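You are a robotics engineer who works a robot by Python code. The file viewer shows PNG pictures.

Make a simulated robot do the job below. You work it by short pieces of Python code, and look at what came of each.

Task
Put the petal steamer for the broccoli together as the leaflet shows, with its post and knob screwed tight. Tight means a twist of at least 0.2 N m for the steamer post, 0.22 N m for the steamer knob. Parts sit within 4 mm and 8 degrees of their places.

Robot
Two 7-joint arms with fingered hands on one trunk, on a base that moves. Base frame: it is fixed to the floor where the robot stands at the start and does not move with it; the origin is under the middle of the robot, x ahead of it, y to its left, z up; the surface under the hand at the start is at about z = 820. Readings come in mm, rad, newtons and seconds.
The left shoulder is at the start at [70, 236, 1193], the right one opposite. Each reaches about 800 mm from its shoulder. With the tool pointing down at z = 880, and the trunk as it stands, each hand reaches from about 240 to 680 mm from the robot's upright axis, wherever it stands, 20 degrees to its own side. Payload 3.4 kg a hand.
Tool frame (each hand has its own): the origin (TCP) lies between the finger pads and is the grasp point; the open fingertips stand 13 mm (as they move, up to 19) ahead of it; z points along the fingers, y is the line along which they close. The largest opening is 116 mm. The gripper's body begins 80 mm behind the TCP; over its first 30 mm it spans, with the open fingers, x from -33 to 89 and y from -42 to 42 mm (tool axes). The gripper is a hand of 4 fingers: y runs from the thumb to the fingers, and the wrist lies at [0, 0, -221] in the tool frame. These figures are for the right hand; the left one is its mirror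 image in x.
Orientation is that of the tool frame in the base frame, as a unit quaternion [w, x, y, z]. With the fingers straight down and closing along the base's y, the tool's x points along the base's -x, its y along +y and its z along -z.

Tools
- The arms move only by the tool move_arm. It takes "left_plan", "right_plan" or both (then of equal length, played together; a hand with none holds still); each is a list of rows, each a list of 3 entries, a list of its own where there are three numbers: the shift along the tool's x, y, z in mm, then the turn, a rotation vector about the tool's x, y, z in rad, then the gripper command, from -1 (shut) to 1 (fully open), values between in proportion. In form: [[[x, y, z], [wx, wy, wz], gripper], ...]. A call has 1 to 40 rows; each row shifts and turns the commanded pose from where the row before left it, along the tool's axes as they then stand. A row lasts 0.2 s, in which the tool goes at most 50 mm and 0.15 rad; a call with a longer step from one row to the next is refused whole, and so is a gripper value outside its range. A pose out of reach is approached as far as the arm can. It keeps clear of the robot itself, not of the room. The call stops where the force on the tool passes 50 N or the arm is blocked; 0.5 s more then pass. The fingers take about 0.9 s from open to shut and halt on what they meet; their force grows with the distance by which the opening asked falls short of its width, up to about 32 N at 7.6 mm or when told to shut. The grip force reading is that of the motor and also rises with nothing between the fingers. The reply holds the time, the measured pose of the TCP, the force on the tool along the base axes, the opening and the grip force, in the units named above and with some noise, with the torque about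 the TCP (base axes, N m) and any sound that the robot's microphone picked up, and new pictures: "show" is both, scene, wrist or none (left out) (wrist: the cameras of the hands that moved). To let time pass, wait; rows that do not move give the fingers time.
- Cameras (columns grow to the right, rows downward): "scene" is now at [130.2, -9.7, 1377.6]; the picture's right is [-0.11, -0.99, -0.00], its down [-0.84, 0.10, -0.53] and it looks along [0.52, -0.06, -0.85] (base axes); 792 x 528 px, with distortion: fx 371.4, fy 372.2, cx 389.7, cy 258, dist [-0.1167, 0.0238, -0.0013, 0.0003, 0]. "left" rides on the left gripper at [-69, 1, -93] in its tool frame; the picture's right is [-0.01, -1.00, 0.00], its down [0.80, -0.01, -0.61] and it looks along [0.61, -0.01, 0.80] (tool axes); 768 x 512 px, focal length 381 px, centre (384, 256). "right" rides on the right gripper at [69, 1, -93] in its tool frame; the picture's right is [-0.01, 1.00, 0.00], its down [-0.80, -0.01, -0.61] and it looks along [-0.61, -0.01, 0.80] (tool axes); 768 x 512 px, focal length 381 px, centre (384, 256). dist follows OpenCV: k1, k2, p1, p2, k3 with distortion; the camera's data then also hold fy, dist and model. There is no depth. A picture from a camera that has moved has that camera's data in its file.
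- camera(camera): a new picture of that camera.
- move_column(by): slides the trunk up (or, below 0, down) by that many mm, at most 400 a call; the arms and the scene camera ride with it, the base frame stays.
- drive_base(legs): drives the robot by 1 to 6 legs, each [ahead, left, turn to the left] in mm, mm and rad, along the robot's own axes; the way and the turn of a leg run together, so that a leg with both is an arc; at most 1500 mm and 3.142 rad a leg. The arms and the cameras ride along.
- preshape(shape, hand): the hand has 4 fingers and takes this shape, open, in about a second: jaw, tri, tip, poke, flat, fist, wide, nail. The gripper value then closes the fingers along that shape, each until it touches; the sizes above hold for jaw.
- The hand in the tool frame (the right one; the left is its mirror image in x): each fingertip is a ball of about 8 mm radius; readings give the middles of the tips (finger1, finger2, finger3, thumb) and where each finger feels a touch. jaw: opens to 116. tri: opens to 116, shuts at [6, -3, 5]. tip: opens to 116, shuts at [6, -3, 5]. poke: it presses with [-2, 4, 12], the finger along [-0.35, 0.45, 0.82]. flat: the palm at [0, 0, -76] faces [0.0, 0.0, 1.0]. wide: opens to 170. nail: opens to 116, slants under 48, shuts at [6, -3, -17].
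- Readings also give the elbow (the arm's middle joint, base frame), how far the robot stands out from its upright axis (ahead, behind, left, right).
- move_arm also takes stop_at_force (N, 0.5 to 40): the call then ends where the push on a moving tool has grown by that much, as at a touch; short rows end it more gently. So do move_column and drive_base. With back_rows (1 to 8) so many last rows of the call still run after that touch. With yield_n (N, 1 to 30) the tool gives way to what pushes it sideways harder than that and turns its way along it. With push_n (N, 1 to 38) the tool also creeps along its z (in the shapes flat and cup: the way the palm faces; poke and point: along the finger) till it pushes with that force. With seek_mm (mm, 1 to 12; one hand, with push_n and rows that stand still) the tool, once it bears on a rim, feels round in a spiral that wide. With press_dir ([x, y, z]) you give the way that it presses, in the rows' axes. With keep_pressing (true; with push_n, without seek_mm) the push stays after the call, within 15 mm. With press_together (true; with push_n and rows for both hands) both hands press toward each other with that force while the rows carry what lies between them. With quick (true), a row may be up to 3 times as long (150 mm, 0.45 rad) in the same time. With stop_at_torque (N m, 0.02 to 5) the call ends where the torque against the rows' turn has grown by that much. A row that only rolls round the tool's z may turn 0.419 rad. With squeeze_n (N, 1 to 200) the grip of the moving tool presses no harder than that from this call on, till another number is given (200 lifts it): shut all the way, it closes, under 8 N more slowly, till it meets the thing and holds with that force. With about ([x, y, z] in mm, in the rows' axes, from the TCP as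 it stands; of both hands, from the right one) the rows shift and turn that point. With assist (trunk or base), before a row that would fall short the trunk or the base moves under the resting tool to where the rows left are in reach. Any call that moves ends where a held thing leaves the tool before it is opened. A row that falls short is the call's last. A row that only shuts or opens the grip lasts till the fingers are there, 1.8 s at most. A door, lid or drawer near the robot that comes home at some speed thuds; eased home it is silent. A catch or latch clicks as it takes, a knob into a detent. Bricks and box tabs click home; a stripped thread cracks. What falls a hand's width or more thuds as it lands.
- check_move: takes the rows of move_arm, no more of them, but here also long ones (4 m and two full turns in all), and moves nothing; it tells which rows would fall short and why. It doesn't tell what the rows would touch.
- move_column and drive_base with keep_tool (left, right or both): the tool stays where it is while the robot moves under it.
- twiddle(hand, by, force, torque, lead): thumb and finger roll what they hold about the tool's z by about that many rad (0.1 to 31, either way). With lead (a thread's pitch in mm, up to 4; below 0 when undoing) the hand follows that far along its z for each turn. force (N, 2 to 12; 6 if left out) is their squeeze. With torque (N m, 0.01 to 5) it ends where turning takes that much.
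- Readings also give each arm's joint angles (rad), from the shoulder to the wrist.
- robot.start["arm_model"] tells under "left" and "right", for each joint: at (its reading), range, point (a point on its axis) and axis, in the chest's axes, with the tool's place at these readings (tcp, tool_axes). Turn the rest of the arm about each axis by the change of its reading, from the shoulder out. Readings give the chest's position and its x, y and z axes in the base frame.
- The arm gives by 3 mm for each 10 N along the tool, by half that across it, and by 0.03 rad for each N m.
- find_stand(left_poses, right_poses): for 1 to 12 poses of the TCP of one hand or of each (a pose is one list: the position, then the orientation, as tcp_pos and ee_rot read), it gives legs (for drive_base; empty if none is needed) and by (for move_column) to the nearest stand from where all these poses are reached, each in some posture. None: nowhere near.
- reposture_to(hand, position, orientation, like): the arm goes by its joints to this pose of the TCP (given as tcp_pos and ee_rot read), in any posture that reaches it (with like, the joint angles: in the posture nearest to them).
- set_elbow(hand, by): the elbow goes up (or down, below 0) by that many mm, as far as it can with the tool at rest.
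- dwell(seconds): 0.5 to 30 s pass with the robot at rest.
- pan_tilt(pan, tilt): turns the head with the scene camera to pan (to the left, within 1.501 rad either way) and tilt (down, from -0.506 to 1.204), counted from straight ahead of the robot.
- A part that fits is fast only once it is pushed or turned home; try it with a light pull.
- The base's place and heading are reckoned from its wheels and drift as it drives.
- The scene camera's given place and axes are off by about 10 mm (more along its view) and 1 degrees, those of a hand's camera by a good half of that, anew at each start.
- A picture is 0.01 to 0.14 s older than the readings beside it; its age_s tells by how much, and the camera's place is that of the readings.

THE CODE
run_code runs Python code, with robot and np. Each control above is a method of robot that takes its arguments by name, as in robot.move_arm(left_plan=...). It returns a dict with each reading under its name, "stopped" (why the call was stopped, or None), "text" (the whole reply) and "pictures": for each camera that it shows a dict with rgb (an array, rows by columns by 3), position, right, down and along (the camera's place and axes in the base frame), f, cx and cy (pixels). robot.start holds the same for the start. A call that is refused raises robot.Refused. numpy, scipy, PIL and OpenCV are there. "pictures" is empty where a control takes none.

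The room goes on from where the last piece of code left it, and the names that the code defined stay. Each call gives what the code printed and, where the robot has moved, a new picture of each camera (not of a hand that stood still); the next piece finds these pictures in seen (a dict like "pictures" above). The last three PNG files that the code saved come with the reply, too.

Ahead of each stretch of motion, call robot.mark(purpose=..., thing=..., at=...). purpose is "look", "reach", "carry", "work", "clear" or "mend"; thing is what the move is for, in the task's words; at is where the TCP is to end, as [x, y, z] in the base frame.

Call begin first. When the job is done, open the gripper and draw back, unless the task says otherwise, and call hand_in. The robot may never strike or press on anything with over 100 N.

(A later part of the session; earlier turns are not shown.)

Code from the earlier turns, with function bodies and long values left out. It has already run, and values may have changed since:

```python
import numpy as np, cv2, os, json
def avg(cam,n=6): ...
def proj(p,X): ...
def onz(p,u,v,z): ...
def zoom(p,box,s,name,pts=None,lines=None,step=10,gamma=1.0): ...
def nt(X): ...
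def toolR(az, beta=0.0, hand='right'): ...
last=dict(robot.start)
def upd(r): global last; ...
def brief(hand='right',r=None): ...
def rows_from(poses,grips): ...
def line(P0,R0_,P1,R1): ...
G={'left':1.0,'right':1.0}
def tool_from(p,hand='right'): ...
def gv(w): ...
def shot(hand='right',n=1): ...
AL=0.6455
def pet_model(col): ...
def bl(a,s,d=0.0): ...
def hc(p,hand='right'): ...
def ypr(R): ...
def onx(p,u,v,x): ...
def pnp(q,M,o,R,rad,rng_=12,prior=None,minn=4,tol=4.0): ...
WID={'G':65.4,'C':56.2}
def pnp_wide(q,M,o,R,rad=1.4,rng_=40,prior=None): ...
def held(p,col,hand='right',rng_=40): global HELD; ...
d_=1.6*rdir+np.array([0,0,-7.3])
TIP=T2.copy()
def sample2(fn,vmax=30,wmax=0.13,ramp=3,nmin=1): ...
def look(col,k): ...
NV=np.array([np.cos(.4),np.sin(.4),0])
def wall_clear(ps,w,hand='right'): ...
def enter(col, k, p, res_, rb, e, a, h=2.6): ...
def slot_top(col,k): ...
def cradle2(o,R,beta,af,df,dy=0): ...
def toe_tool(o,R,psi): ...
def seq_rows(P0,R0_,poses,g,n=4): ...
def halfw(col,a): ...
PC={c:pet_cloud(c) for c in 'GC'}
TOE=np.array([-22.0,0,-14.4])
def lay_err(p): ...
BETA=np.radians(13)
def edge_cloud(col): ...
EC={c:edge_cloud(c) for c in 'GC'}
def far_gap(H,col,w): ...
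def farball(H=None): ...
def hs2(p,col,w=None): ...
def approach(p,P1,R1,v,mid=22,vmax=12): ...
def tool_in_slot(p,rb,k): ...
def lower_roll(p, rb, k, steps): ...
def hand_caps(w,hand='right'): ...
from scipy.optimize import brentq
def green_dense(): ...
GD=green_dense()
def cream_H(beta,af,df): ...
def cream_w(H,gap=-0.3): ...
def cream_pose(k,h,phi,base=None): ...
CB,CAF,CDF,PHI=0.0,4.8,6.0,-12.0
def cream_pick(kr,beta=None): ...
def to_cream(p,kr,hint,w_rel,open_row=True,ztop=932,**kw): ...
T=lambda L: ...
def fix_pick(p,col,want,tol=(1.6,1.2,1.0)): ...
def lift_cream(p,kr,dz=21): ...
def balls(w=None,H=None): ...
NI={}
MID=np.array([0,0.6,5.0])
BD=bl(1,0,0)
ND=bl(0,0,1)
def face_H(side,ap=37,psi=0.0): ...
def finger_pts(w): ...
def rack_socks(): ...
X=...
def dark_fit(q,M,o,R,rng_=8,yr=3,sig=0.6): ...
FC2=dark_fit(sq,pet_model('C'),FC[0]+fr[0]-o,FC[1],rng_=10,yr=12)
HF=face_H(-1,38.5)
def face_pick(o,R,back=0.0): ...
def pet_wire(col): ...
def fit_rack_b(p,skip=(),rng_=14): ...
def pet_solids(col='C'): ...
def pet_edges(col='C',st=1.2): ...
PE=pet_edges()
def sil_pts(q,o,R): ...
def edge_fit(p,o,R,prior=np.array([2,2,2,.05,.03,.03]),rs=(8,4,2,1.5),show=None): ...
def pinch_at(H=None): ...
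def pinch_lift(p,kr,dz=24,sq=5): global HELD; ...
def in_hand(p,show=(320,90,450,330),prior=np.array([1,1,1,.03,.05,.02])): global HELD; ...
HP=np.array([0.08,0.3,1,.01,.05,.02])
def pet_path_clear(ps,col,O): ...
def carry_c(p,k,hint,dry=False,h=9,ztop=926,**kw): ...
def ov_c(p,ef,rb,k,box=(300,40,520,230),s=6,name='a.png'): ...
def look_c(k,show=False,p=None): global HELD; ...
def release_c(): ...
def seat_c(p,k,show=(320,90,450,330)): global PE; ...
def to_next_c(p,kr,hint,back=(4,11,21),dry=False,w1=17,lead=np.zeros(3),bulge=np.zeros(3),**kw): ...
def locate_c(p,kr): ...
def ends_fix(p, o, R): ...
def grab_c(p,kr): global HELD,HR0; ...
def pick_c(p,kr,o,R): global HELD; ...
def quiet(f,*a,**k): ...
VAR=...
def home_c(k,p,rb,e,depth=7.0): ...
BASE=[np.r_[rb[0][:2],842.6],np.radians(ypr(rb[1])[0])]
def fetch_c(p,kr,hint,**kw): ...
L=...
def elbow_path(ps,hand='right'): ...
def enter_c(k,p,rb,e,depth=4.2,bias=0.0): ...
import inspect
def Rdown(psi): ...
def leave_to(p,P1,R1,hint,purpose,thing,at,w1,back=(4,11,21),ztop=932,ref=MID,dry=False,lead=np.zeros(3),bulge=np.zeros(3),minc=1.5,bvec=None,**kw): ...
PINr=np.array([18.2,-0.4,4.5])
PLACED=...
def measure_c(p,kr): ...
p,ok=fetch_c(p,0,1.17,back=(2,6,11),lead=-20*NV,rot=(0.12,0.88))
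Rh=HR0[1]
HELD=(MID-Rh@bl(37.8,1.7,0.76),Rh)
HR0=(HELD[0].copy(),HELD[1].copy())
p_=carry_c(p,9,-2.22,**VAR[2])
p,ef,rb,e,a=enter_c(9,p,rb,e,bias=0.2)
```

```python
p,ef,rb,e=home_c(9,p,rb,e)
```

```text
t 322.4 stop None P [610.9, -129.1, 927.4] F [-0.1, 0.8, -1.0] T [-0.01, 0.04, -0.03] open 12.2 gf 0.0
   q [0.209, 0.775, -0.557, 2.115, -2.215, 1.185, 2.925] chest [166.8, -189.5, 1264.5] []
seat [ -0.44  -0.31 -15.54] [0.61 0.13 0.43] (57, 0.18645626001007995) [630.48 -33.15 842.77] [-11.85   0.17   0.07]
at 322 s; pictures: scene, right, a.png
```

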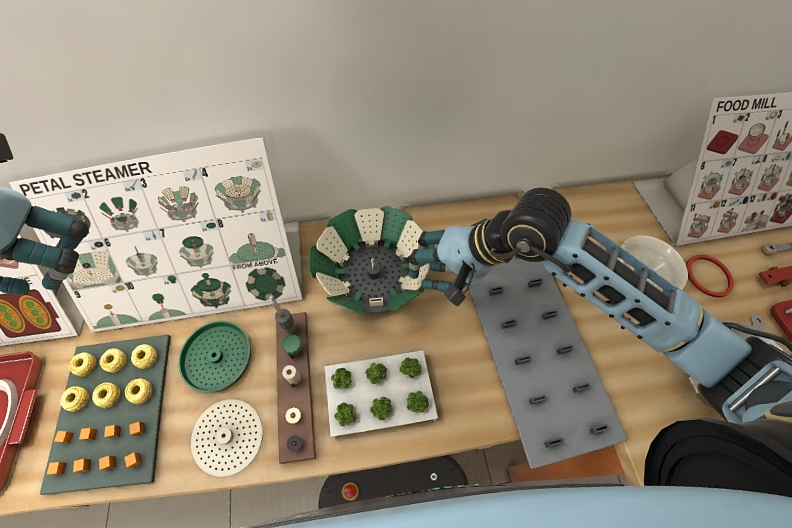

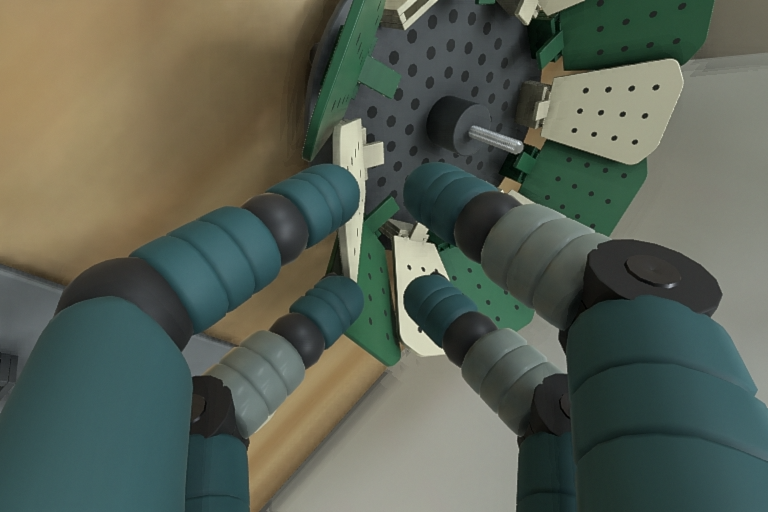

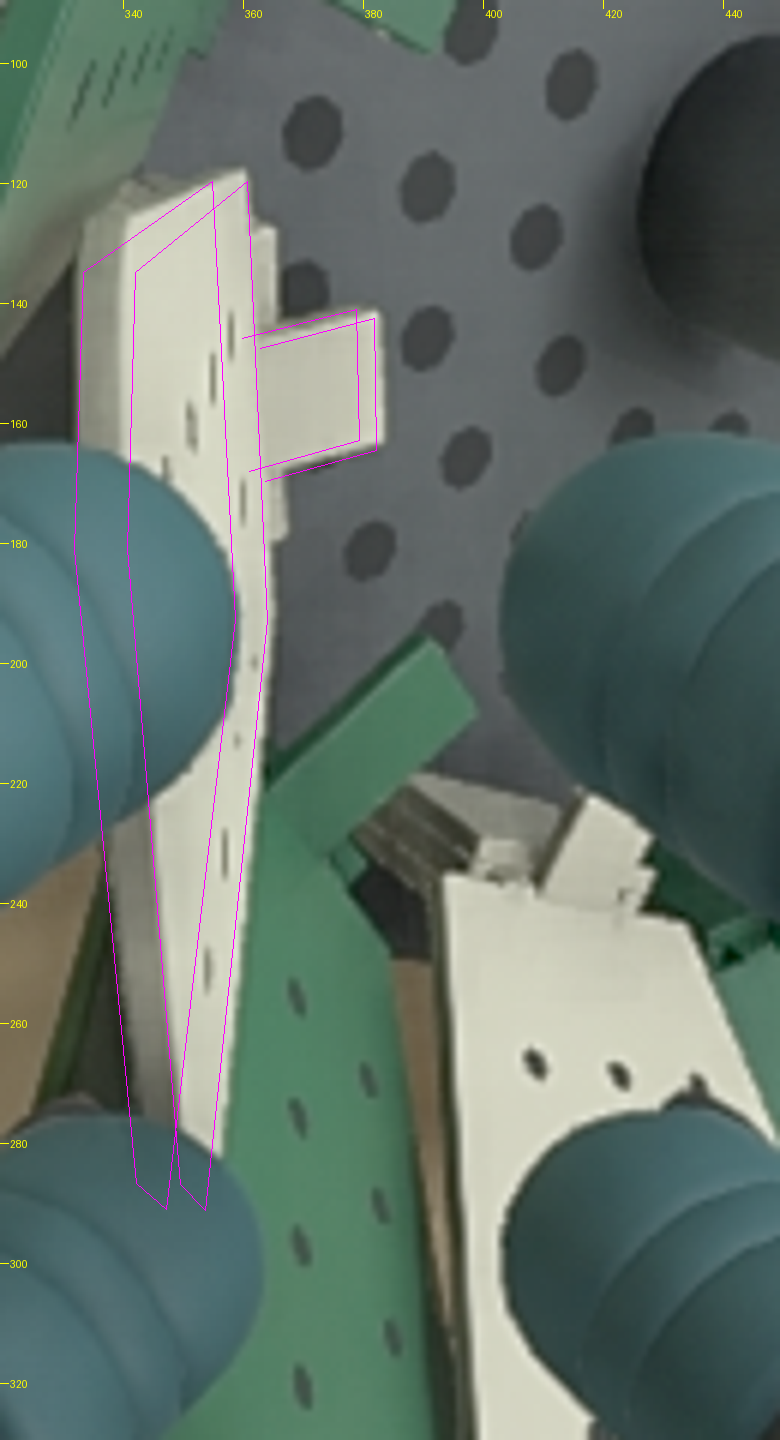

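```python
PLACED[9]='C'; BASE[0]=np.array([rb[0][0],rb[0][1],842.6]); BASE[1]=np.radians(ypr(rb[1])[0])
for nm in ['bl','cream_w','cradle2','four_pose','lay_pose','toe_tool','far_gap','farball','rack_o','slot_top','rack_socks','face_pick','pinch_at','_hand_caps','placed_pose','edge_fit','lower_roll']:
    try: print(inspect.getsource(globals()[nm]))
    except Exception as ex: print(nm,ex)
print(FC2, nt(FC2[0]), ypr(FC2[1])); print(HF); print({c:(PC[c].min(0),PC[c].max(0),PC[c].shape) for c in PC})
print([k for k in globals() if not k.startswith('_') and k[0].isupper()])
```

```text
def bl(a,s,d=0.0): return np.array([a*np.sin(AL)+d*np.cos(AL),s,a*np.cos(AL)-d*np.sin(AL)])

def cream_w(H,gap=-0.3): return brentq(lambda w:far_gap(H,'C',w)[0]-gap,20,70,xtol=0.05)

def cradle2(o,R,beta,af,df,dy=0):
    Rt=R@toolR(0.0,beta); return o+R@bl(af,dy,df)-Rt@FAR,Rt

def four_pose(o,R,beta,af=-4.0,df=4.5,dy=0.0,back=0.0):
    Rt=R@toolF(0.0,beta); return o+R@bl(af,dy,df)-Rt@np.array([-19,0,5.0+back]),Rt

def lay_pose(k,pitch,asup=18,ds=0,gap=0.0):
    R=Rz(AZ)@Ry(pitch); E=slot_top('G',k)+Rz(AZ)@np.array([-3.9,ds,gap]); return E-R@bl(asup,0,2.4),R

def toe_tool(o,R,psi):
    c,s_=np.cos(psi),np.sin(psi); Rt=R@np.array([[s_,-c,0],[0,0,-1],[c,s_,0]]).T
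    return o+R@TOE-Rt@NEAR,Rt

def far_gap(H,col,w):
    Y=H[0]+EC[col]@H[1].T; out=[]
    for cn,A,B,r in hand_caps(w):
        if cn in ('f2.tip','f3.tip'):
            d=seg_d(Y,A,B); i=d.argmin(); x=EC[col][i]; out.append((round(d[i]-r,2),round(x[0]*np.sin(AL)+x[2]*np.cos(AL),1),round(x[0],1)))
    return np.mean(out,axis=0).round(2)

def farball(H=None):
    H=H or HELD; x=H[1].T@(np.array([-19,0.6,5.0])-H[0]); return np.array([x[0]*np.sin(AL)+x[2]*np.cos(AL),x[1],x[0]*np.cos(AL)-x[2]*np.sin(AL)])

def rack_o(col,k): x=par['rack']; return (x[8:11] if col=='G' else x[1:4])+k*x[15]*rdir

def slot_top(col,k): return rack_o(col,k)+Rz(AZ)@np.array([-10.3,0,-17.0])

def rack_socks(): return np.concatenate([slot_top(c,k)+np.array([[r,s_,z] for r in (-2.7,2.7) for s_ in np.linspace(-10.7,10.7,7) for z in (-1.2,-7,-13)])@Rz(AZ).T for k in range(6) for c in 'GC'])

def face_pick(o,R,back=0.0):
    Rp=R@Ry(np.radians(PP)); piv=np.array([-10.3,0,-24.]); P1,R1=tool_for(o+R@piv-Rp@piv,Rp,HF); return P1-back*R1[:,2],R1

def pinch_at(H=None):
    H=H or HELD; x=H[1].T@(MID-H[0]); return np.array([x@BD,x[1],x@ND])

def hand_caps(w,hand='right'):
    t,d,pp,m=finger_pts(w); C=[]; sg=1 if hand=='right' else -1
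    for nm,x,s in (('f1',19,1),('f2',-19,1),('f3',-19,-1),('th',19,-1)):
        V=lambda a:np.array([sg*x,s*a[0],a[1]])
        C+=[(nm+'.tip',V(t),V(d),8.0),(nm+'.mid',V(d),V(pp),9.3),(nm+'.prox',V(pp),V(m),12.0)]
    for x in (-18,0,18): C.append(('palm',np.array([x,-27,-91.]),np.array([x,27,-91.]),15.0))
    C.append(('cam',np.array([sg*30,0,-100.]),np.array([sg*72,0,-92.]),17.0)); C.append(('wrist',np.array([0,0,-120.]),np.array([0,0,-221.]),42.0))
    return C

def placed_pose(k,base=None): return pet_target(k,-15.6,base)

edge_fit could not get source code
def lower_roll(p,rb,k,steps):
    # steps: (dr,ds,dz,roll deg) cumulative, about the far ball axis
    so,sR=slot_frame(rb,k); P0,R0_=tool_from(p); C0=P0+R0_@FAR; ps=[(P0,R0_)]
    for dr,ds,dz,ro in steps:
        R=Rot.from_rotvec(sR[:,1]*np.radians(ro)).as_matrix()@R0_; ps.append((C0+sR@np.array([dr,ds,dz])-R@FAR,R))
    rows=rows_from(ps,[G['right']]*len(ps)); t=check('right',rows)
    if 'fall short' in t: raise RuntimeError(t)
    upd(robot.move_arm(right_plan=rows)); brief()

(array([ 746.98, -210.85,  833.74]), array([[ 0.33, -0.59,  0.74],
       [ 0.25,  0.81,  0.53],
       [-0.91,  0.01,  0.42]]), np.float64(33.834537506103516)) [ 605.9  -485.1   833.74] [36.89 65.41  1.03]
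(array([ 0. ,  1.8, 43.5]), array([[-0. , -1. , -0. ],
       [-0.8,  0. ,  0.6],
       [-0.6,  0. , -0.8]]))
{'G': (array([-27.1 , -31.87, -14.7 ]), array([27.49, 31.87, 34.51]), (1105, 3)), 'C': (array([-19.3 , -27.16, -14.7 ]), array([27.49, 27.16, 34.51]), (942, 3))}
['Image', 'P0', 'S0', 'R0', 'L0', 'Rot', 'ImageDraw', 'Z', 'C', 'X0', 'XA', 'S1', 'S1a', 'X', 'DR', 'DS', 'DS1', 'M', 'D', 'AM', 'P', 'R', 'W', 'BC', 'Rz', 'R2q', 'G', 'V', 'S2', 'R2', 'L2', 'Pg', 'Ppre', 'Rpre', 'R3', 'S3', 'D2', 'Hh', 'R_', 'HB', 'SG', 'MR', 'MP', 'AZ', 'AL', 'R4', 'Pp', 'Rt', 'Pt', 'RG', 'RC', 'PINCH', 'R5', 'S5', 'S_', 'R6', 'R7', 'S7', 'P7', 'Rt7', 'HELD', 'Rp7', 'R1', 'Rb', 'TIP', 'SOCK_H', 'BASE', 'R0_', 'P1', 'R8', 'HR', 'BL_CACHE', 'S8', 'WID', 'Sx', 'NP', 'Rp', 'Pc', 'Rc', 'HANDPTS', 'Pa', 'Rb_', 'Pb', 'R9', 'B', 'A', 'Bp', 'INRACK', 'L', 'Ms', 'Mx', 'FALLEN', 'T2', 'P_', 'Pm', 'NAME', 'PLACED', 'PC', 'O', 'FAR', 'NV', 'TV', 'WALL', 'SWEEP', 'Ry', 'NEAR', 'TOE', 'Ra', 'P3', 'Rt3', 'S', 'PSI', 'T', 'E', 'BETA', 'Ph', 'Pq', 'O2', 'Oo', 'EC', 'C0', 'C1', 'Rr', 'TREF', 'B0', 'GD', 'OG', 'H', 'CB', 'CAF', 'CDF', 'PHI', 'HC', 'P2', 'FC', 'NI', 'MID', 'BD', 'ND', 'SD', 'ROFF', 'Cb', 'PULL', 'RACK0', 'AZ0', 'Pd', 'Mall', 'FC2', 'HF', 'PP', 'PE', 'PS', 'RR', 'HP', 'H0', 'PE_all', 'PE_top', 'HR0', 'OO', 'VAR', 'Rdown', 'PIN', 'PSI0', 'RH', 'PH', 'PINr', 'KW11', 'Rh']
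at 322 s; pictures: none, as the robot has not moved
```

```python
import matplotlib
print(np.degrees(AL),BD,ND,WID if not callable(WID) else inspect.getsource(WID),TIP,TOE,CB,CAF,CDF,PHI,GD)
X=PC['C']; a_=X@BD; d_=X@ND
for a0 in range(-4,50,4):
    m=(np.abs(a_-a0)<1.1)&(np.abs(d_)<2); 
    if m.any(): print(a0,np.abs(X[m,1]).max().round(1),d_[m].min().round(1),d_[m].max().round(1))
print(np.unique(X[:,[0,2]].round(1),axis=0).tolist())
print('slot tops',[nt(slot_top('C',k)) for k in range(6)],[nt(slot_top('G',k)) for k in range(6)])
Y=FC2[0]+X@FC2[1].T; print(np.array([nt(y) for y in Y]).min(0),np.array([nt(y) for y in Y]).max(0))
```

```text
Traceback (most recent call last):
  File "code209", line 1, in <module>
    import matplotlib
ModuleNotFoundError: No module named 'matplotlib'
at 322 s; pictures: none, as the robot has not moved
```

```python
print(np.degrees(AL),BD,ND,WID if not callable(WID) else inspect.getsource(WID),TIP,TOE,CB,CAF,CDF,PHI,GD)
X=PC['C']; a_=X@BD; d_=X@ND
for a0 in range(-4,50,4):
    m=(np.abs(a_-a0)<1.6)&(np.abs(d_)<2); 
    if m.any(): print(a0,np.abs(X[m,1]).max().round(1),d_[m].min().round(1),d_[m].max().round(1))
print(np.unique(X[:,[0,2]].round(1),axis=0).tolist())
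print('slot tops',[nt(slot_top('C',k)) for k in range(6)],[nt(slot_top('G',k)) for k in range(6)])
Y=FC2[0]+X@FC2[1].T; print(np.array([nt(y) for y in Y]).min(0),np.array([nt(y) for y in Y]).max(0))
```

```text
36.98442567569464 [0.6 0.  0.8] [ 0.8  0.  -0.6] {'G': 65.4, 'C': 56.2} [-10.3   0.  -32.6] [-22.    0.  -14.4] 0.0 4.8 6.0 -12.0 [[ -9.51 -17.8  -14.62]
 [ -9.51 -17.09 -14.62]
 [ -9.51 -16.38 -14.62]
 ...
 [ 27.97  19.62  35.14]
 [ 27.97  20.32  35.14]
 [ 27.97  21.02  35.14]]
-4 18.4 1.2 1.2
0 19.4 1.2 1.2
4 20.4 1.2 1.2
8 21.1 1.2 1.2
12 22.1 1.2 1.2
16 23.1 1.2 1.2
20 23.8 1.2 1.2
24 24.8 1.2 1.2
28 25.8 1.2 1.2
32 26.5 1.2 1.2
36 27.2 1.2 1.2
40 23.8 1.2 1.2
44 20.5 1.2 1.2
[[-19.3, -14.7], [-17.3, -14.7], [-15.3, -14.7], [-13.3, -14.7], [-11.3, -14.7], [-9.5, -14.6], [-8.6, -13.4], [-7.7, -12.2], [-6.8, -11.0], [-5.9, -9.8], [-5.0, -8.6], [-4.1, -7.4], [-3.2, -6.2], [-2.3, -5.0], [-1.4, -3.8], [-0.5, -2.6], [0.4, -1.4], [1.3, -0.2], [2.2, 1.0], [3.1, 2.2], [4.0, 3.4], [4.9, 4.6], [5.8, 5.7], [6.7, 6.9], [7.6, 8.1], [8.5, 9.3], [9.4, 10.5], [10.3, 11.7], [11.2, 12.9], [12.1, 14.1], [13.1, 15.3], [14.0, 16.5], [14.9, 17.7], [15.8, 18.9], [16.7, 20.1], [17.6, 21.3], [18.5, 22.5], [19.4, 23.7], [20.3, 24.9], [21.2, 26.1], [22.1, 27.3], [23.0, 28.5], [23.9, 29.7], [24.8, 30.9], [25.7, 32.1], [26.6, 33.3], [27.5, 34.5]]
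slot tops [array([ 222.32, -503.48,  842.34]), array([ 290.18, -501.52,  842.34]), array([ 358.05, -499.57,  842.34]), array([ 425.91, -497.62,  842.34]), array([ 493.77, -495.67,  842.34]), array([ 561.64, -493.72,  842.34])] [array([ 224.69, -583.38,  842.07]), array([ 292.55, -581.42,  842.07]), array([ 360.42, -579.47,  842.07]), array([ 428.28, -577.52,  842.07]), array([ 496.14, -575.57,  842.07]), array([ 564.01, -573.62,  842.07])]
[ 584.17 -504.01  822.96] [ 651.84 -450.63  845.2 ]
at 322 s; pictures: none, as the robot has not moved
```

```python
print(type(NI), NI.keys() if isinstance(NI,dict) else len(NI))
pl=avg('left',4); zoom(pl,(284,180,484,420),5,'a.png',gamma=0.8)
ps_=avg('scene',4); zoom(ps_,(0,190,110,310),8,'b.png',gamma=0.8)
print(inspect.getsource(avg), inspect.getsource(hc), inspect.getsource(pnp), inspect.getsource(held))
```

```text
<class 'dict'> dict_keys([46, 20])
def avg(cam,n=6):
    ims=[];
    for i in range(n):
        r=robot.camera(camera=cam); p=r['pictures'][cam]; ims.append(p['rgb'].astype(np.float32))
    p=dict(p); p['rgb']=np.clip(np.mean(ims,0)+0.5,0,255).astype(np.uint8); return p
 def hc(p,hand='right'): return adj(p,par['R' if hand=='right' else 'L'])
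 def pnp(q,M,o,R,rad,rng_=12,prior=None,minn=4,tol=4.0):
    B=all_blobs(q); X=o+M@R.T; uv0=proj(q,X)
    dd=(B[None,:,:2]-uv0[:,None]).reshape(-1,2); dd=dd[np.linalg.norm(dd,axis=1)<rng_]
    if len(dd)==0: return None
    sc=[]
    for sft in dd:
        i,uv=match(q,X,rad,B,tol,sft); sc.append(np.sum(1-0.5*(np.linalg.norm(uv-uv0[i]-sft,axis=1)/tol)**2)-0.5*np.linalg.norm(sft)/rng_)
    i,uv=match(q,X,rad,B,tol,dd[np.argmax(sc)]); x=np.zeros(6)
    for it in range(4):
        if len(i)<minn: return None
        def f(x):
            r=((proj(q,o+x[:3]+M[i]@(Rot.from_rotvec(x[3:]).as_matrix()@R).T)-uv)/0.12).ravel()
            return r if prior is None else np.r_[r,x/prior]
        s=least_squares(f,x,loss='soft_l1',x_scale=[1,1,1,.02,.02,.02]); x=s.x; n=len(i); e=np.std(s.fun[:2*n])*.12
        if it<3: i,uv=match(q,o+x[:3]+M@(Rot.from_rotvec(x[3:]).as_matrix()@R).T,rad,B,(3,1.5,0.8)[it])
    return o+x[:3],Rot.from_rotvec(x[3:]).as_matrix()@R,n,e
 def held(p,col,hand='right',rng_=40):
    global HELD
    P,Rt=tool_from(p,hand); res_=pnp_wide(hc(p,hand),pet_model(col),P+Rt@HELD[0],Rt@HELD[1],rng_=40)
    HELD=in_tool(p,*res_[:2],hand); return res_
at 322 s; pictures: a.png, b.png
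```

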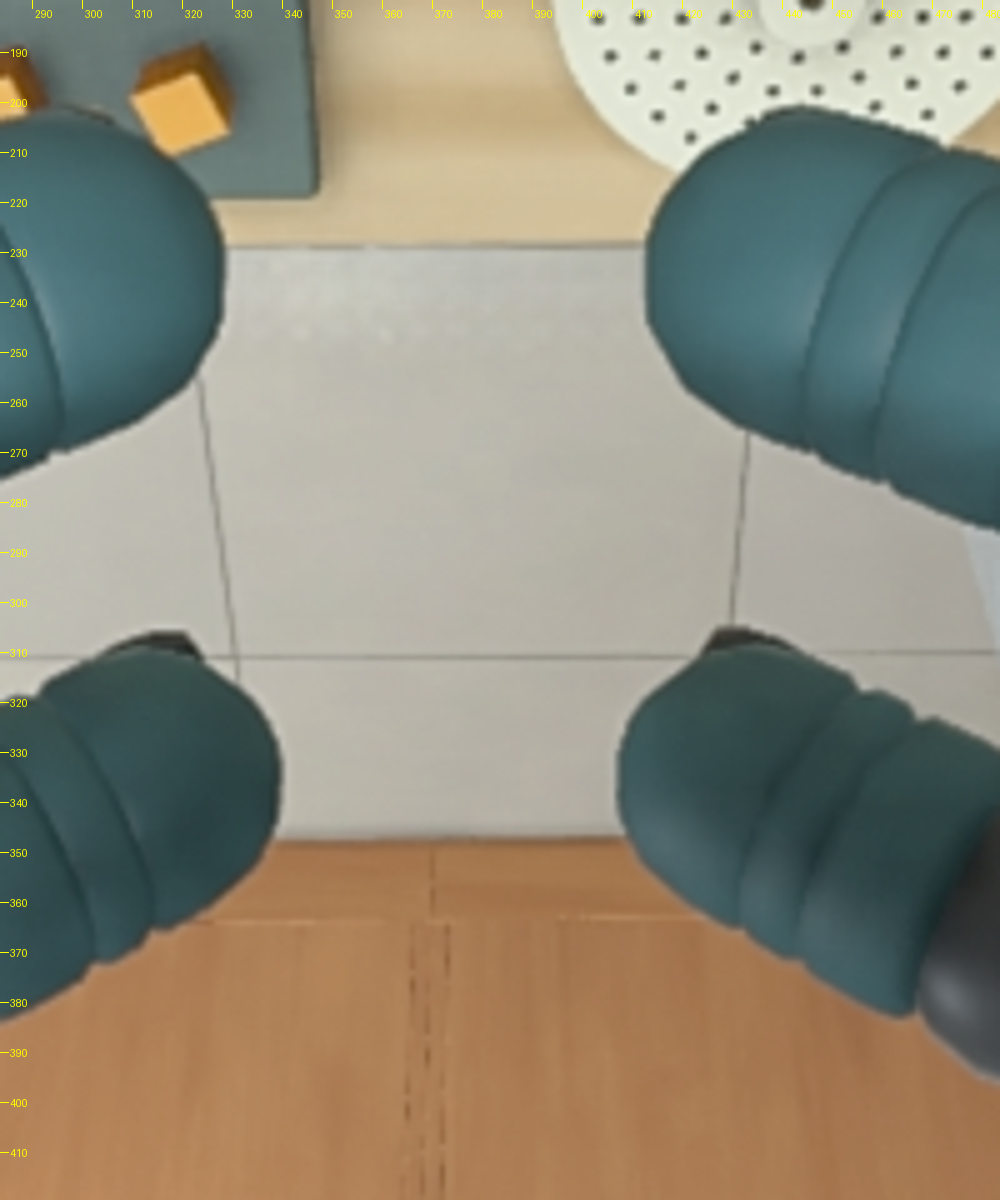

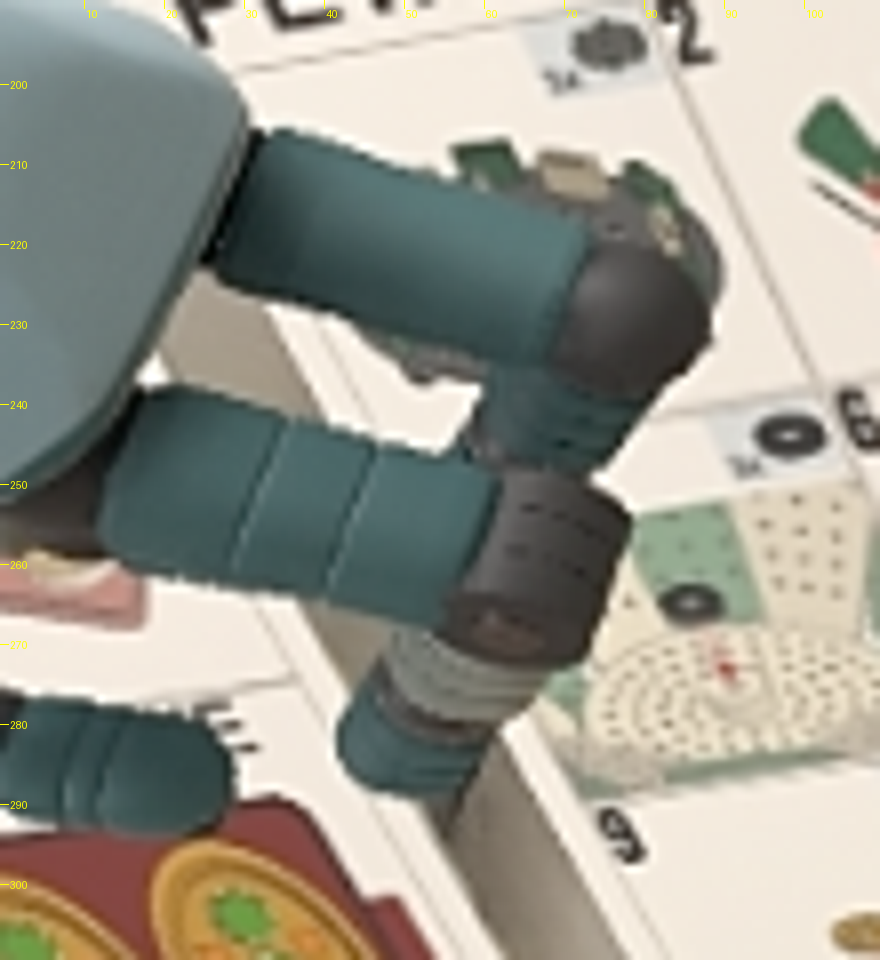

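```python
def near_pose(o,R,a,d,lean):
    az=np.arctan2(-R[0,1],R[1,1]); Rt=toolR(az,lean); return o+R@bl(a,0,d)-Rt@PINr,Rt
P1,R1=near_pose(FC2[0],FC2[1],13,1.5,np.radians(3)); print(nt(P1),np.degrees(np.arctan2(R1[1,0],R1[0,0])))
leave_to(p,P1+[0,0,30],R1,0.85,"mend","cream petal",P1,57,ztop=948,dry=True,dn=(0.55,1),hz=(0.02,0.8),rot=(0.02,0.85))
# reference: green cradle contact vs cream
for col,beta,af,df in [('G',15,5.5,8),('C',15,5.5,8),('C',18,6,7.2),('C',22,7,7.2),('C',0,4.8,6.7)]:
    P,Rt=cradle2(np.zeros(3),np.eye(3),np.radians(beta),af,df); Hh=(Rt.T@(-P),Rt.T)
    w=brentq(lambda w:far_gap(Hh,col,w)[0]+0.0,20,70,xtol=0.05); print(col,beta,af,df,w,far_gap(Hh,col,w))
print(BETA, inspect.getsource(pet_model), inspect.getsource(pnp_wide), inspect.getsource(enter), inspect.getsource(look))
```

```text
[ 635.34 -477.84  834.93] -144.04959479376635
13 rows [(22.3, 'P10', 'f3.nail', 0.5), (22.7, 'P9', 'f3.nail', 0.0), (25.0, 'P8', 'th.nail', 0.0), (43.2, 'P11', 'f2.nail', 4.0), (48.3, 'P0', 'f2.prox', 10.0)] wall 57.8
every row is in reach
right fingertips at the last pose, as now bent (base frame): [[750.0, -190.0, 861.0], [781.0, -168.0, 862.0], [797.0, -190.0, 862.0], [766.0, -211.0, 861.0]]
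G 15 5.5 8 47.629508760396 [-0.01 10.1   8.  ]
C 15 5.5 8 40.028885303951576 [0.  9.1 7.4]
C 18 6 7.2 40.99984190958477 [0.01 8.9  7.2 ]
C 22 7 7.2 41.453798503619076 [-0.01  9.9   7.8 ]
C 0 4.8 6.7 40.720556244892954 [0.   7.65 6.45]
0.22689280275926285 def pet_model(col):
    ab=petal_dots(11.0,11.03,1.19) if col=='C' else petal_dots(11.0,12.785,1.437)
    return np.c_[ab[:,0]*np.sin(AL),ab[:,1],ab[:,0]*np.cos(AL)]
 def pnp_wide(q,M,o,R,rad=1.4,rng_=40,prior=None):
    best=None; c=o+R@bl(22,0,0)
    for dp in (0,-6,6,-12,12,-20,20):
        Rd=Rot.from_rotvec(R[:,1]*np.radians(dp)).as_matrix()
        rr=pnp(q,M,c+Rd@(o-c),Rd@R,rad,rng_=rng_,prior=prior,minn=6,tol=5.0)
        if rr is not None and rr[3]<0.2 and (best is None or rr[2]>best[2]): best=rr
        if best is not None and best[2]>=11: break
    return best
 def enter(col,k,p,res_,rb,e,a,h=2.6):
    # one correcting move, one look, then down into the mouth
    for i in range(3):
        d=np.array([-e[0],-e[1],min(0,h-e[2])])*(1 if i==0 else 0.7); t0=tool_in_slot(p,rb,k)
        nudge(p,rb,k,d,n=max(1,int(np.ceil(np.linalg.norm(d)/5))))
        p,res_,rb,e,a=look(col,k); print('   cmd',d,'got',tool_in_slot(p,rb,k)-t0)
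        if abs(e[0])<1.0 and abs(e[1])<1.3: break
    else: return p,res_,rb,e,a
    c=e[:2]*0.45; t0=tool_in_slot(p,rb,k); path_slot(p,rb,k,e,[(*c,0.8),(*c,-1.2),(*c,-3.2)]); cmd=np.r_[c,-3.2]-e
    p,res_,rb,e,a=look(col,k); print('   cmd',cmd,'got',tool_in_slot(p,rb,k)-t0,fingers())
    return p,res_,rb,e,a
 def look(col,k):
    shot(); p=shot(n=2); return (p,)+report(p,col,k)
at 322 s; pictures: scene
```

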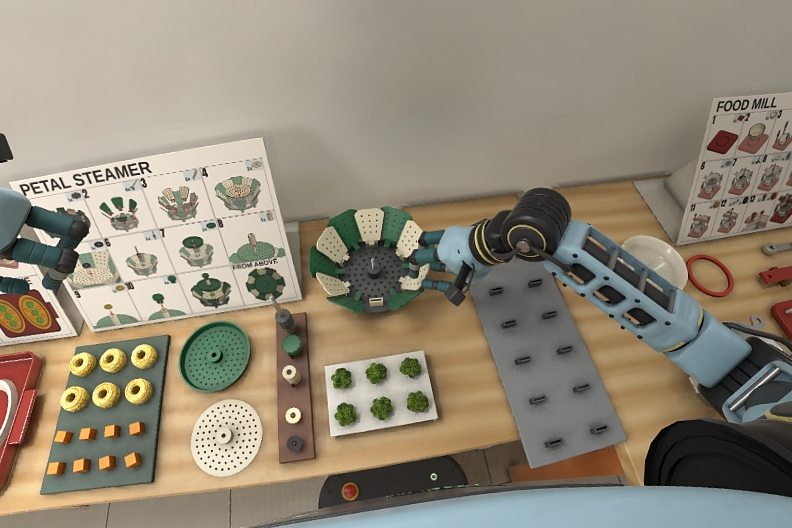

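```python
p=leave_to(p,P1+[0,0,30],R1,0.85,"mend","cream petal",P1,57,ztop=948,dn=(0.55,1),hz=(0.02,0.8),rot=(0.02,0.85))
q=hc(p); res_=pnp_wide(q,pet_model('C'),FC2[0],FC2[1],rad=1.2,rng_=40); print(res_ and (nt(res_[0]),ypr(res_[1]),res_[2:]))
if res_:
    zoom(p,(250,20,520,330),4,'a.png',pts=proj(q,res_[0]+pet_model('C')@res_[1].T),step=20)
```

```text
13 rows [(22.3, 'P10', 'f3.nail', 0.5), (22.7, 'P9', 'f3.nail', 0.0), (25.0, 'P8', 'th.nail', 0.0), (43.2, 'P11', 'f2.nail', 4.0), (48.3, 'P0', 'f2.prox', 10.0)] wall 57.8
t 325.6 stop None P [770.9, -192.2, 864.7] F [-0.3, 0.6, -0.8] T [0.01, -0.02, -0.02] open 56.9 gf 0.1
   q [0.857, 0.541, -0.944, 1.213, -2.211, 1.482, 1.827] chest [168.3, -188.6, 1265.3] []
(array([ 606.41, -485.39,  831.44]), array([36.79, 64.11, -0.2 ]), (12, np.float64(0.03745705401738361)))
at 326 s; pictures: scene, right, a.png
```

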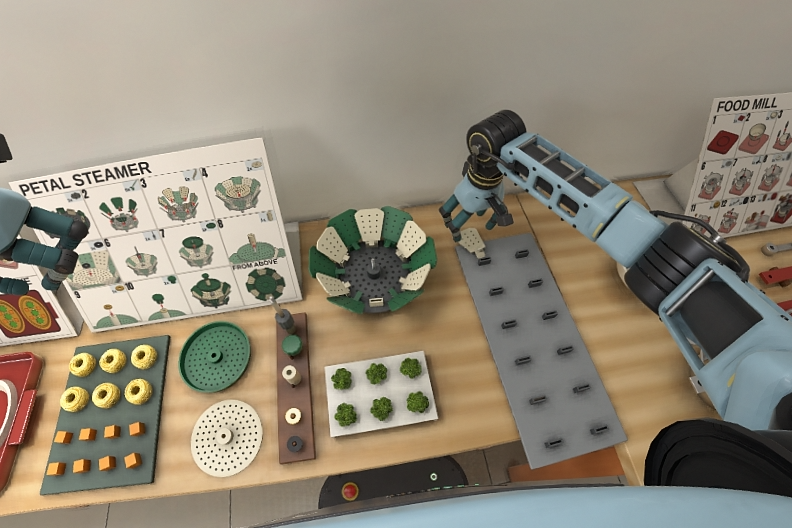

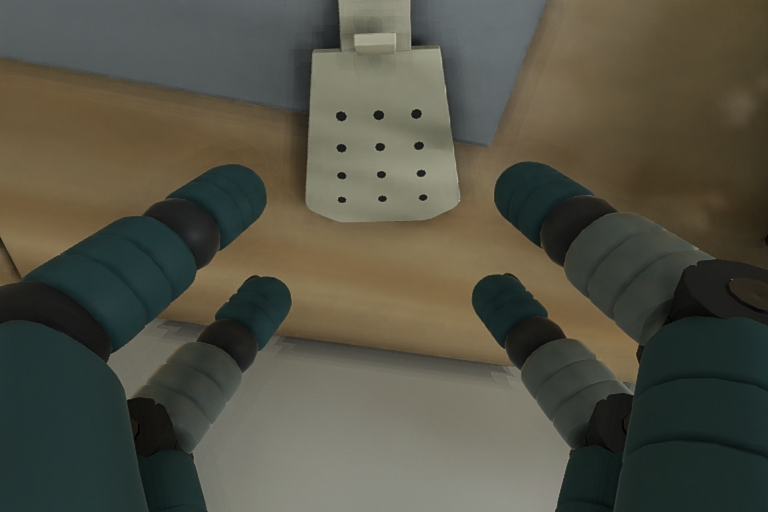

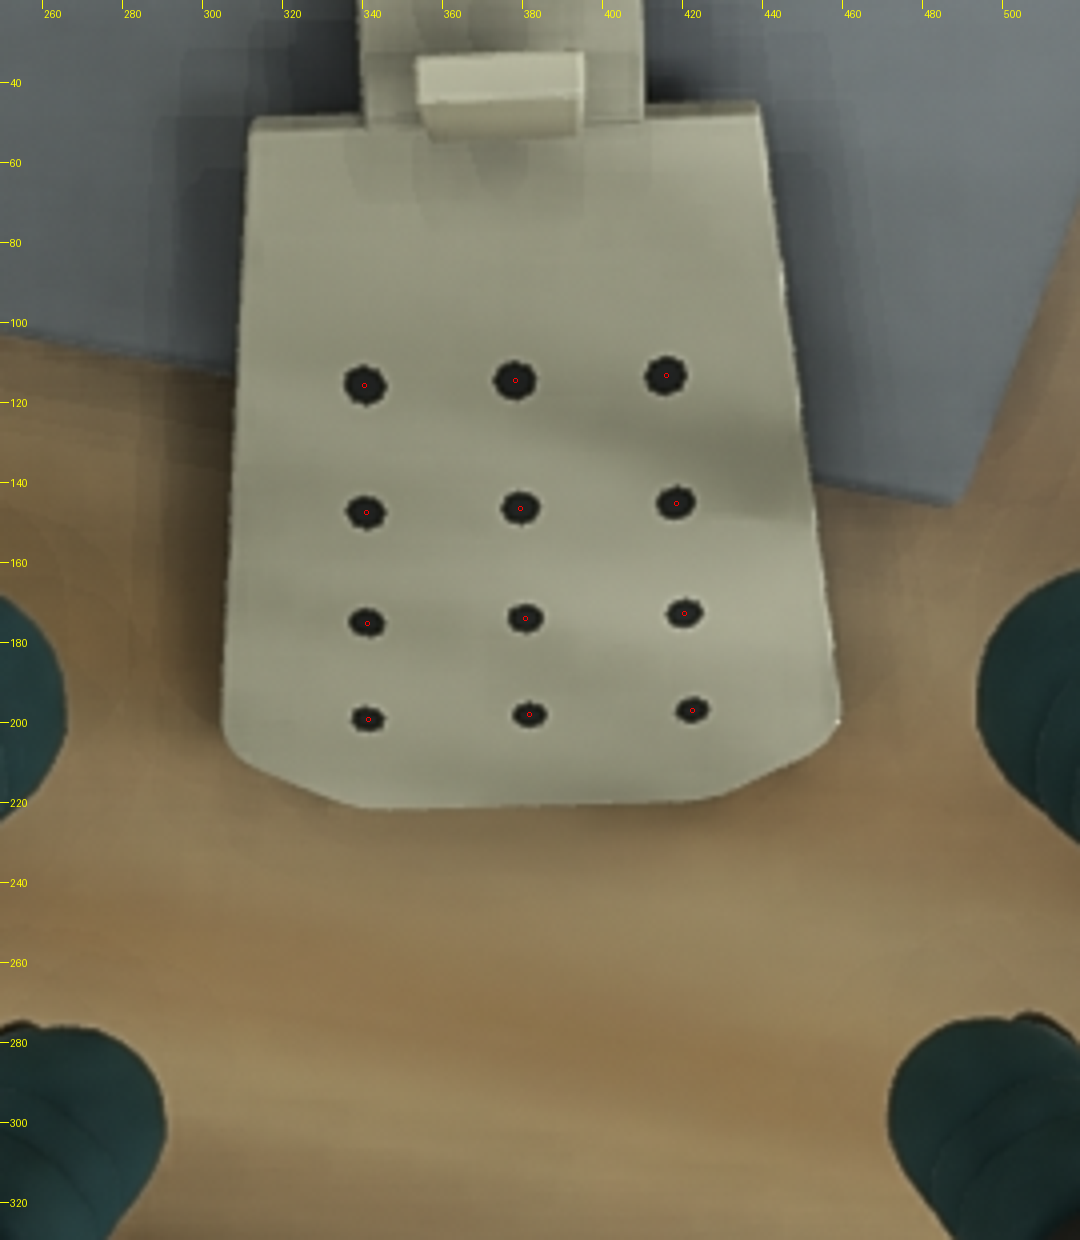

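```python
FC3=res_; o,R=res_[:2]; p_fc=p
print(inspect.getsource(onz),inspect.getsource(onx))
for z in (825.5,826.5):
    for uv in [(488.5,146),(452,139),(308,113),(250,102.5),(519.5,70)]:
        X=onz(q,uv,z) if True else None
        x=R.T@(X-o); print(z,uv,nt(X),'a,s,d',np.round([x@BD,x[1],x@ND],1))
L=[]
for z in (-15.9,-13.5):
  for xt in (-20.3,):
    L.append(proj(q,o+np.array([[-10.3,-5,z],[xt,-5,z],[xt,5,z],[-10.3,5,z]])@R.T))
L.append(proj(q,o+np.array([bl(-17.5,-15.5),bl(-17.5,15.5),bl(37,28.1),bl(44,21),bl(44,-21),bl(37,-28.1),bl(-17.5,-15.5)])@R.T))
zoom(p,(290,0,470,230),6,'a.png',lines=L)
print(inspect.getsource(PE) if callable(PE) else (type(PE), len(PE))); print(EC['C'][[0,1,-1]])
```

```text
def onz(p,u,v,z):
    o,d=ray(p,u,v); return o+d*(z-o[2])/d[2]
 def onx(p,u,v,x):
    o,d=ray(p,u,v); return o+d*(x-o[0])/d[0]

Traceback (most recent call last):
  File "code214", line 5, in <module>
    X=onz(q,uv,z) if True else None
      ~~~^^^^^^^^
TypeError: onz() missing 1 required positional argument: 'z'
at 326 s; pictures: none, as the robot has not moved
```

```python
for z in (825.5,826.5):
    for uv in [(488.5,146),(452,139),(308,113),(250,102.5),(519.5,70)]:
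        X=onz(q,*uv,z)
        x=R.T@(X-o); print(z,uv,nt(X),'a,s,d',np.round([x@BD,x[1],x@ND],1))
L=[]
for z in (-15.9,-13.5):
  for xt in (-20.3,):
    L.append(proj(q,o+np.array([[-10.3,-5,z],[xt,-5,z],[xt,5,z],[-10.3,5,z]])@R.T))
L.append(proj(q,o+np.array([bl(-17.5,-15.5),bl(-17.5,15.5),bl(37,28.1),bl(44,21),bl(44,-21),bl(37,-28.1),bl(-17.5,-15.5)])@R.T))
zoom(p,(290,0,470,230),6,'a.png',lines=L)
print(type(PE), len(PE)); print(PE); print(EC['C'][[0,1,-1]])
```

```text
825.5 (488.5, 146) [ 610.88 -447.84  825.5 ] a,s,d [14.3 35.4  3.2]
825.5 (452, 139) [ 611.14 -460.24  825.5 ] a,s,d [11.6 23.3  3.7]
825.5 (308, 113) [ 612.63 -506.2   825.5 ] a,s,d [  2.1 -21.7   5.7]
825.5 (250, 102.5) [ 613.18 -523.56  825.5 ] a,s,d [ -1.5 -38.7   6.4]
825.5 (519.5, 70) [ 587.41 -448.04  825.5 ] a,s,d [-8.1 40.9  7.6]
826.5 (488.5, 146) [ 610.5  -448.22  826.5 ] a,s,d [13.7 35.1  2.3]
826.5 (452, 139) [ 610.76 -460.51  826.5 ] a,s,d [11.  23.1  2.8]
826.5 (308, 113) [ 612.23 -506.08  826.5 ] a,s,d [  1.6 -21.5   4.8]
826.5 (250, 102.5) [ 612.78 -523.3   826.5 ] a,s,d [ -2.  -38.3   5.5]
826.5 (519.5, 70) [ 587.23 -448.42  826.5 ] a,s,d [-8.5 40.5  6.6]
<class 'tuple'> 2
(array([[ -9.59,  16.73, -12.73],
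       [ -8.89,  16.99, -11.81],
       [ -8.2 ,  17.24, -10.89],
       ...,
       [-10.18,   7.  , -32.6 ],
       [-10.42,   8.85, -29.  ],
       [-10.18,   8.85, -29.  ]], shape=(488, 3)), array([[0.59, 0.22, 0.78],
       [0.59, 0.22, 0.78],
       [0.59, 0.22, 0.78],
       ...,
       [1.  , 0.  , 0.  ],
       [1.  , 0.  , 0.  ],
       [1.  , 0.  , 0.  ]], shape=(488, 3)))
[[-10.47  16.4  -13.9 ]
 [ -9.51  16.4  -14.62]
 [ 28.9  -18.99  34.38]]
at 326 s; pictures: a.png
```

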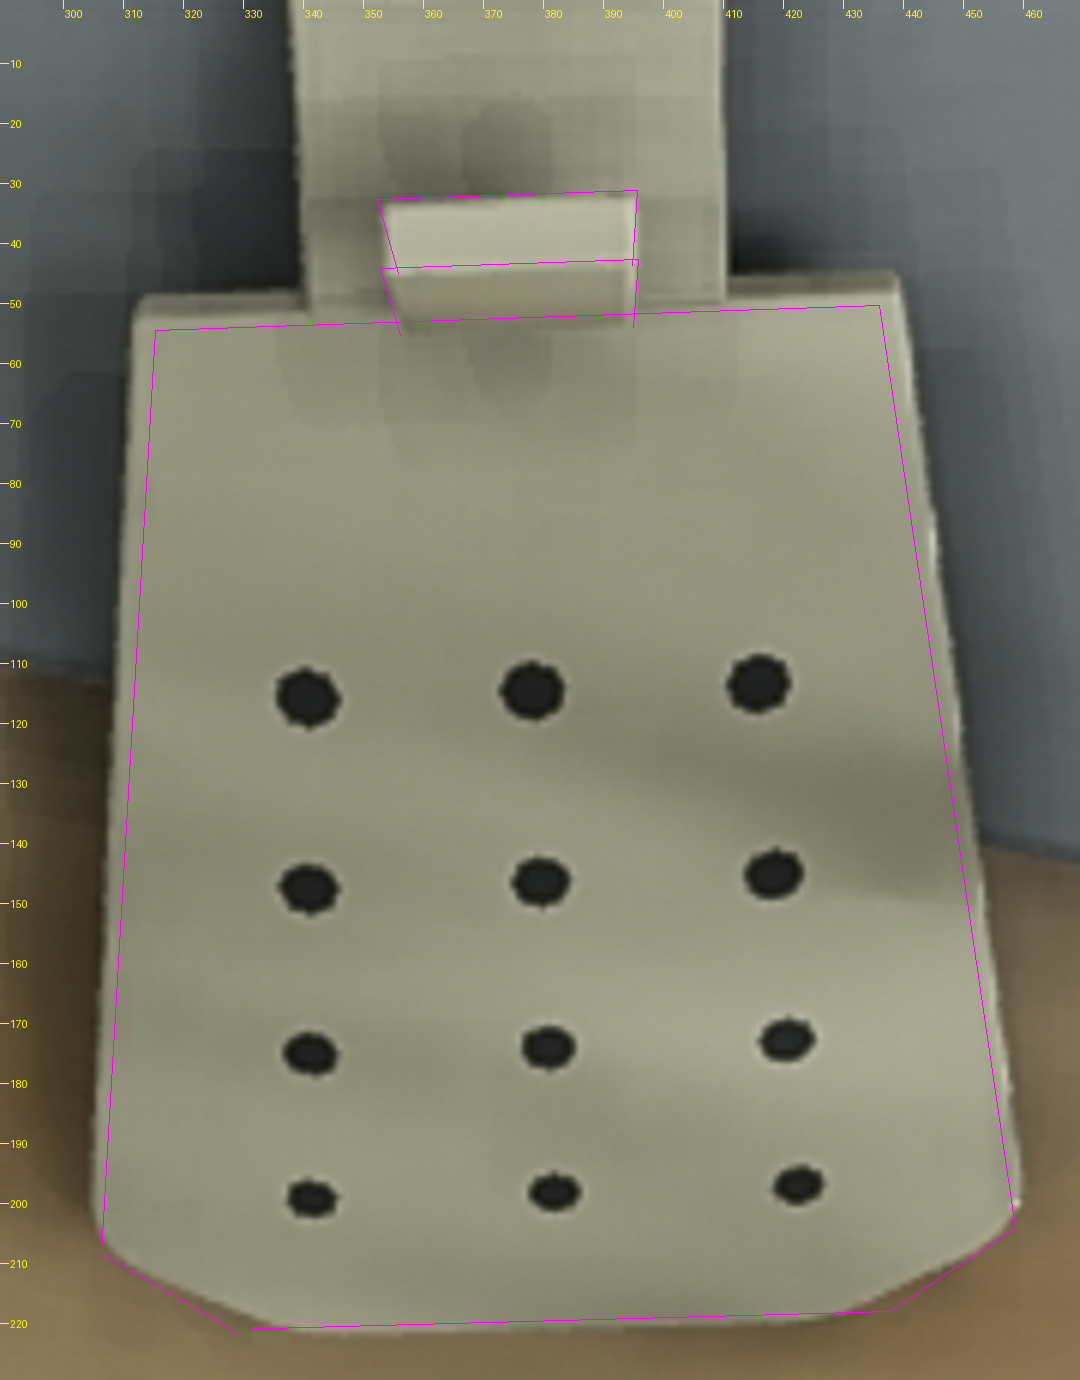

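```python
def fit_c(p,o,R,prior=None,rng_=30):
    r=pnp(hc(p),pet_model('C'),o,R,1.2,rng_=rng_,prior=prior,minn=6,tol=5.0)
    return r if (r is not None and r[2]>=9 and r[3]<0.2) else pnp_wide(hc(p),pet_model('C'),o,R,rad=1.2)
def ball_in(p,r,pt):
    P,Rt=tool_from(p); X=P+Rt@pt; x=r[1].T@(X-r[0]); return np.round([x@BD,x[1],x@ND,X[2]],2)
PINr=np.array([18.5,0.0,4.6])
P1,R1=near_pose(o,R,24,0,np.radians(3)); P1[2]+=831.4-(P1+R1@PINr)[2]
robot.mark(purpose="mend",thing="cream petal",at=P1.round(1).tolist())
p=approach(p,P1,R1,np.array([0,0,1.]),mid=14,vmax=10); r=fit_c(p,o,R); print(nt(r[0]),ypr(r[1]),r[2:],'near',ball_in(p,r,PINr),last['right_fingertips'])
```

```text
t 327.0 stop None P [783.7, -181.5, 837.9] F [-0.1, -1.1, 0.5] T [-0.02, 0.0, -0.04] open 56.9 gf 0.1
   q [0.878, 0.452, -0.967, 1.033, -2.225, 1.396, 1.745] chest [168.4, -188.3, 1265.3] []
[ 607.44 -484.86  830.65] [36.85 64.33 -0.12] (12, np.float64(0.04426815560478495)) near [ 25.74   1.44  -6.16 831.64] [[19.3, 36.0, 4.3], [-19.3, 36.7, 4.4], [-18.8, -35.7, 5.0], [18.4, -37.1, 3.4]]
at 327 s; pictures: scene, right
```

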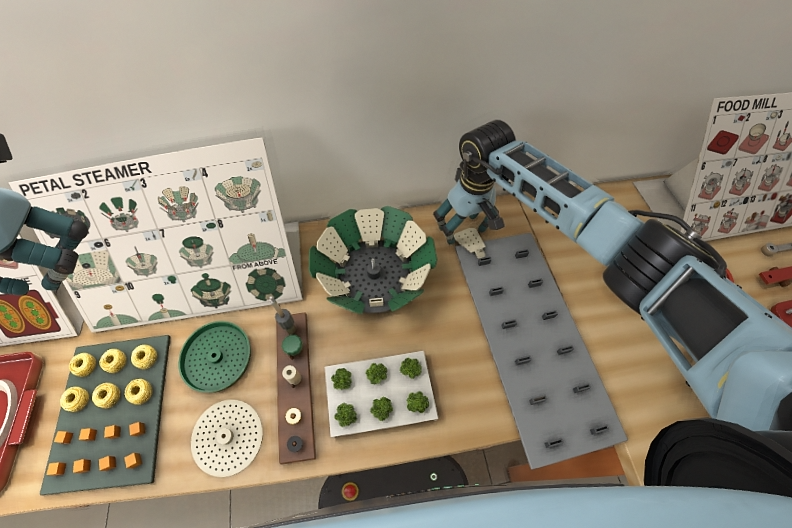

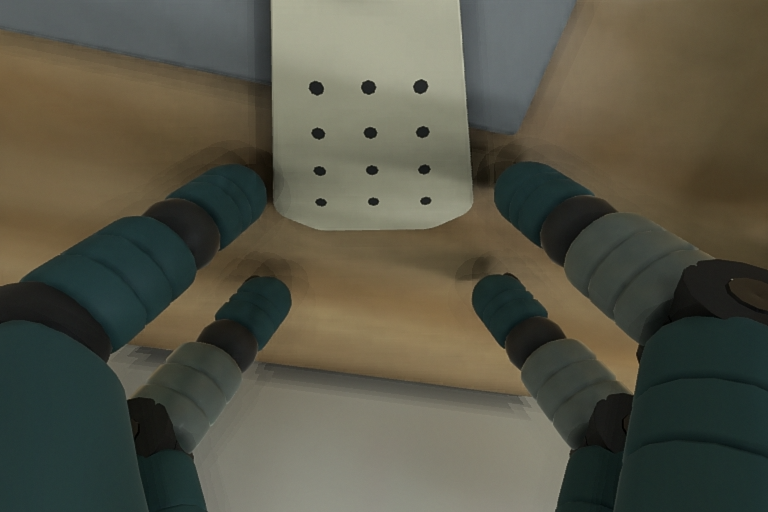

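```python
o,R=r[:2]; P0,R0_=tool_from(p); azp=np.arctan2(-R[0,1],R[1,1]); ax=np.array([np.cos(azp),np.sin(azp),0]); sv=np.array([-np.sin(azp),np.cos(azp),0])
d0=np.array([0,0,-2.0])-1.2*sv
ps=[(P0,R0_),(P0+d0,R0_),(P0+d0,R0_)]+sample2(line(P0+d0,R0_,P0+d0+28*ax,R0_),vmax=6,ramp=1)[1:]
G['right']=gv(48.3); rows=rows_from(ps,[gv(53)]+[G['right']]*len(ps)); print(wall_clear(ps,50),len(rows))
robot.mark(purpose="mend",thing="cream petal",at=ps[-1][0].round(1).tolist())
upd(robot.move_arm(right_plan=rows,stop_at_force=6)); brief(); shot(); p=shot(n=2)
r=fit_c(p,o+26*ax,R,rng_=50); print(nt(r[0]),ypr(r[1]),r[2:],'near',ball_in(p,r,PINr),last['right_fingertips'])
```

```text
15.4 8
t 329.3 stop None P [807.3, -166.3, 836.1] F [-1.2, 1.0, 0.3] T [0.0, 0.0, 0.03] open 48.6 gf 0.1
   q [0.974, 0.318, -0.976, 0.757, -2.222, 1.34, 1.641] chest [168.3, -188.3, 1265.3] ['right_touch: [[18.8, 26.8, 10.6], -, -, [18.5, -26.7, 9.2]]']
[ 631.92 -478.61  830.44] [38.26 64.14  0.09] (12, np.float64(0.03427114228566855)) near [ 29.05  -1.03  -4.28 829.04] [[19.2, 32.8, 3.8], [-18.7, 32.2, 4.3], [-18.8, -32.2, 4.9], [19.0, -32.1, 4.1]]
at 329 s; pictures: scene, right
```

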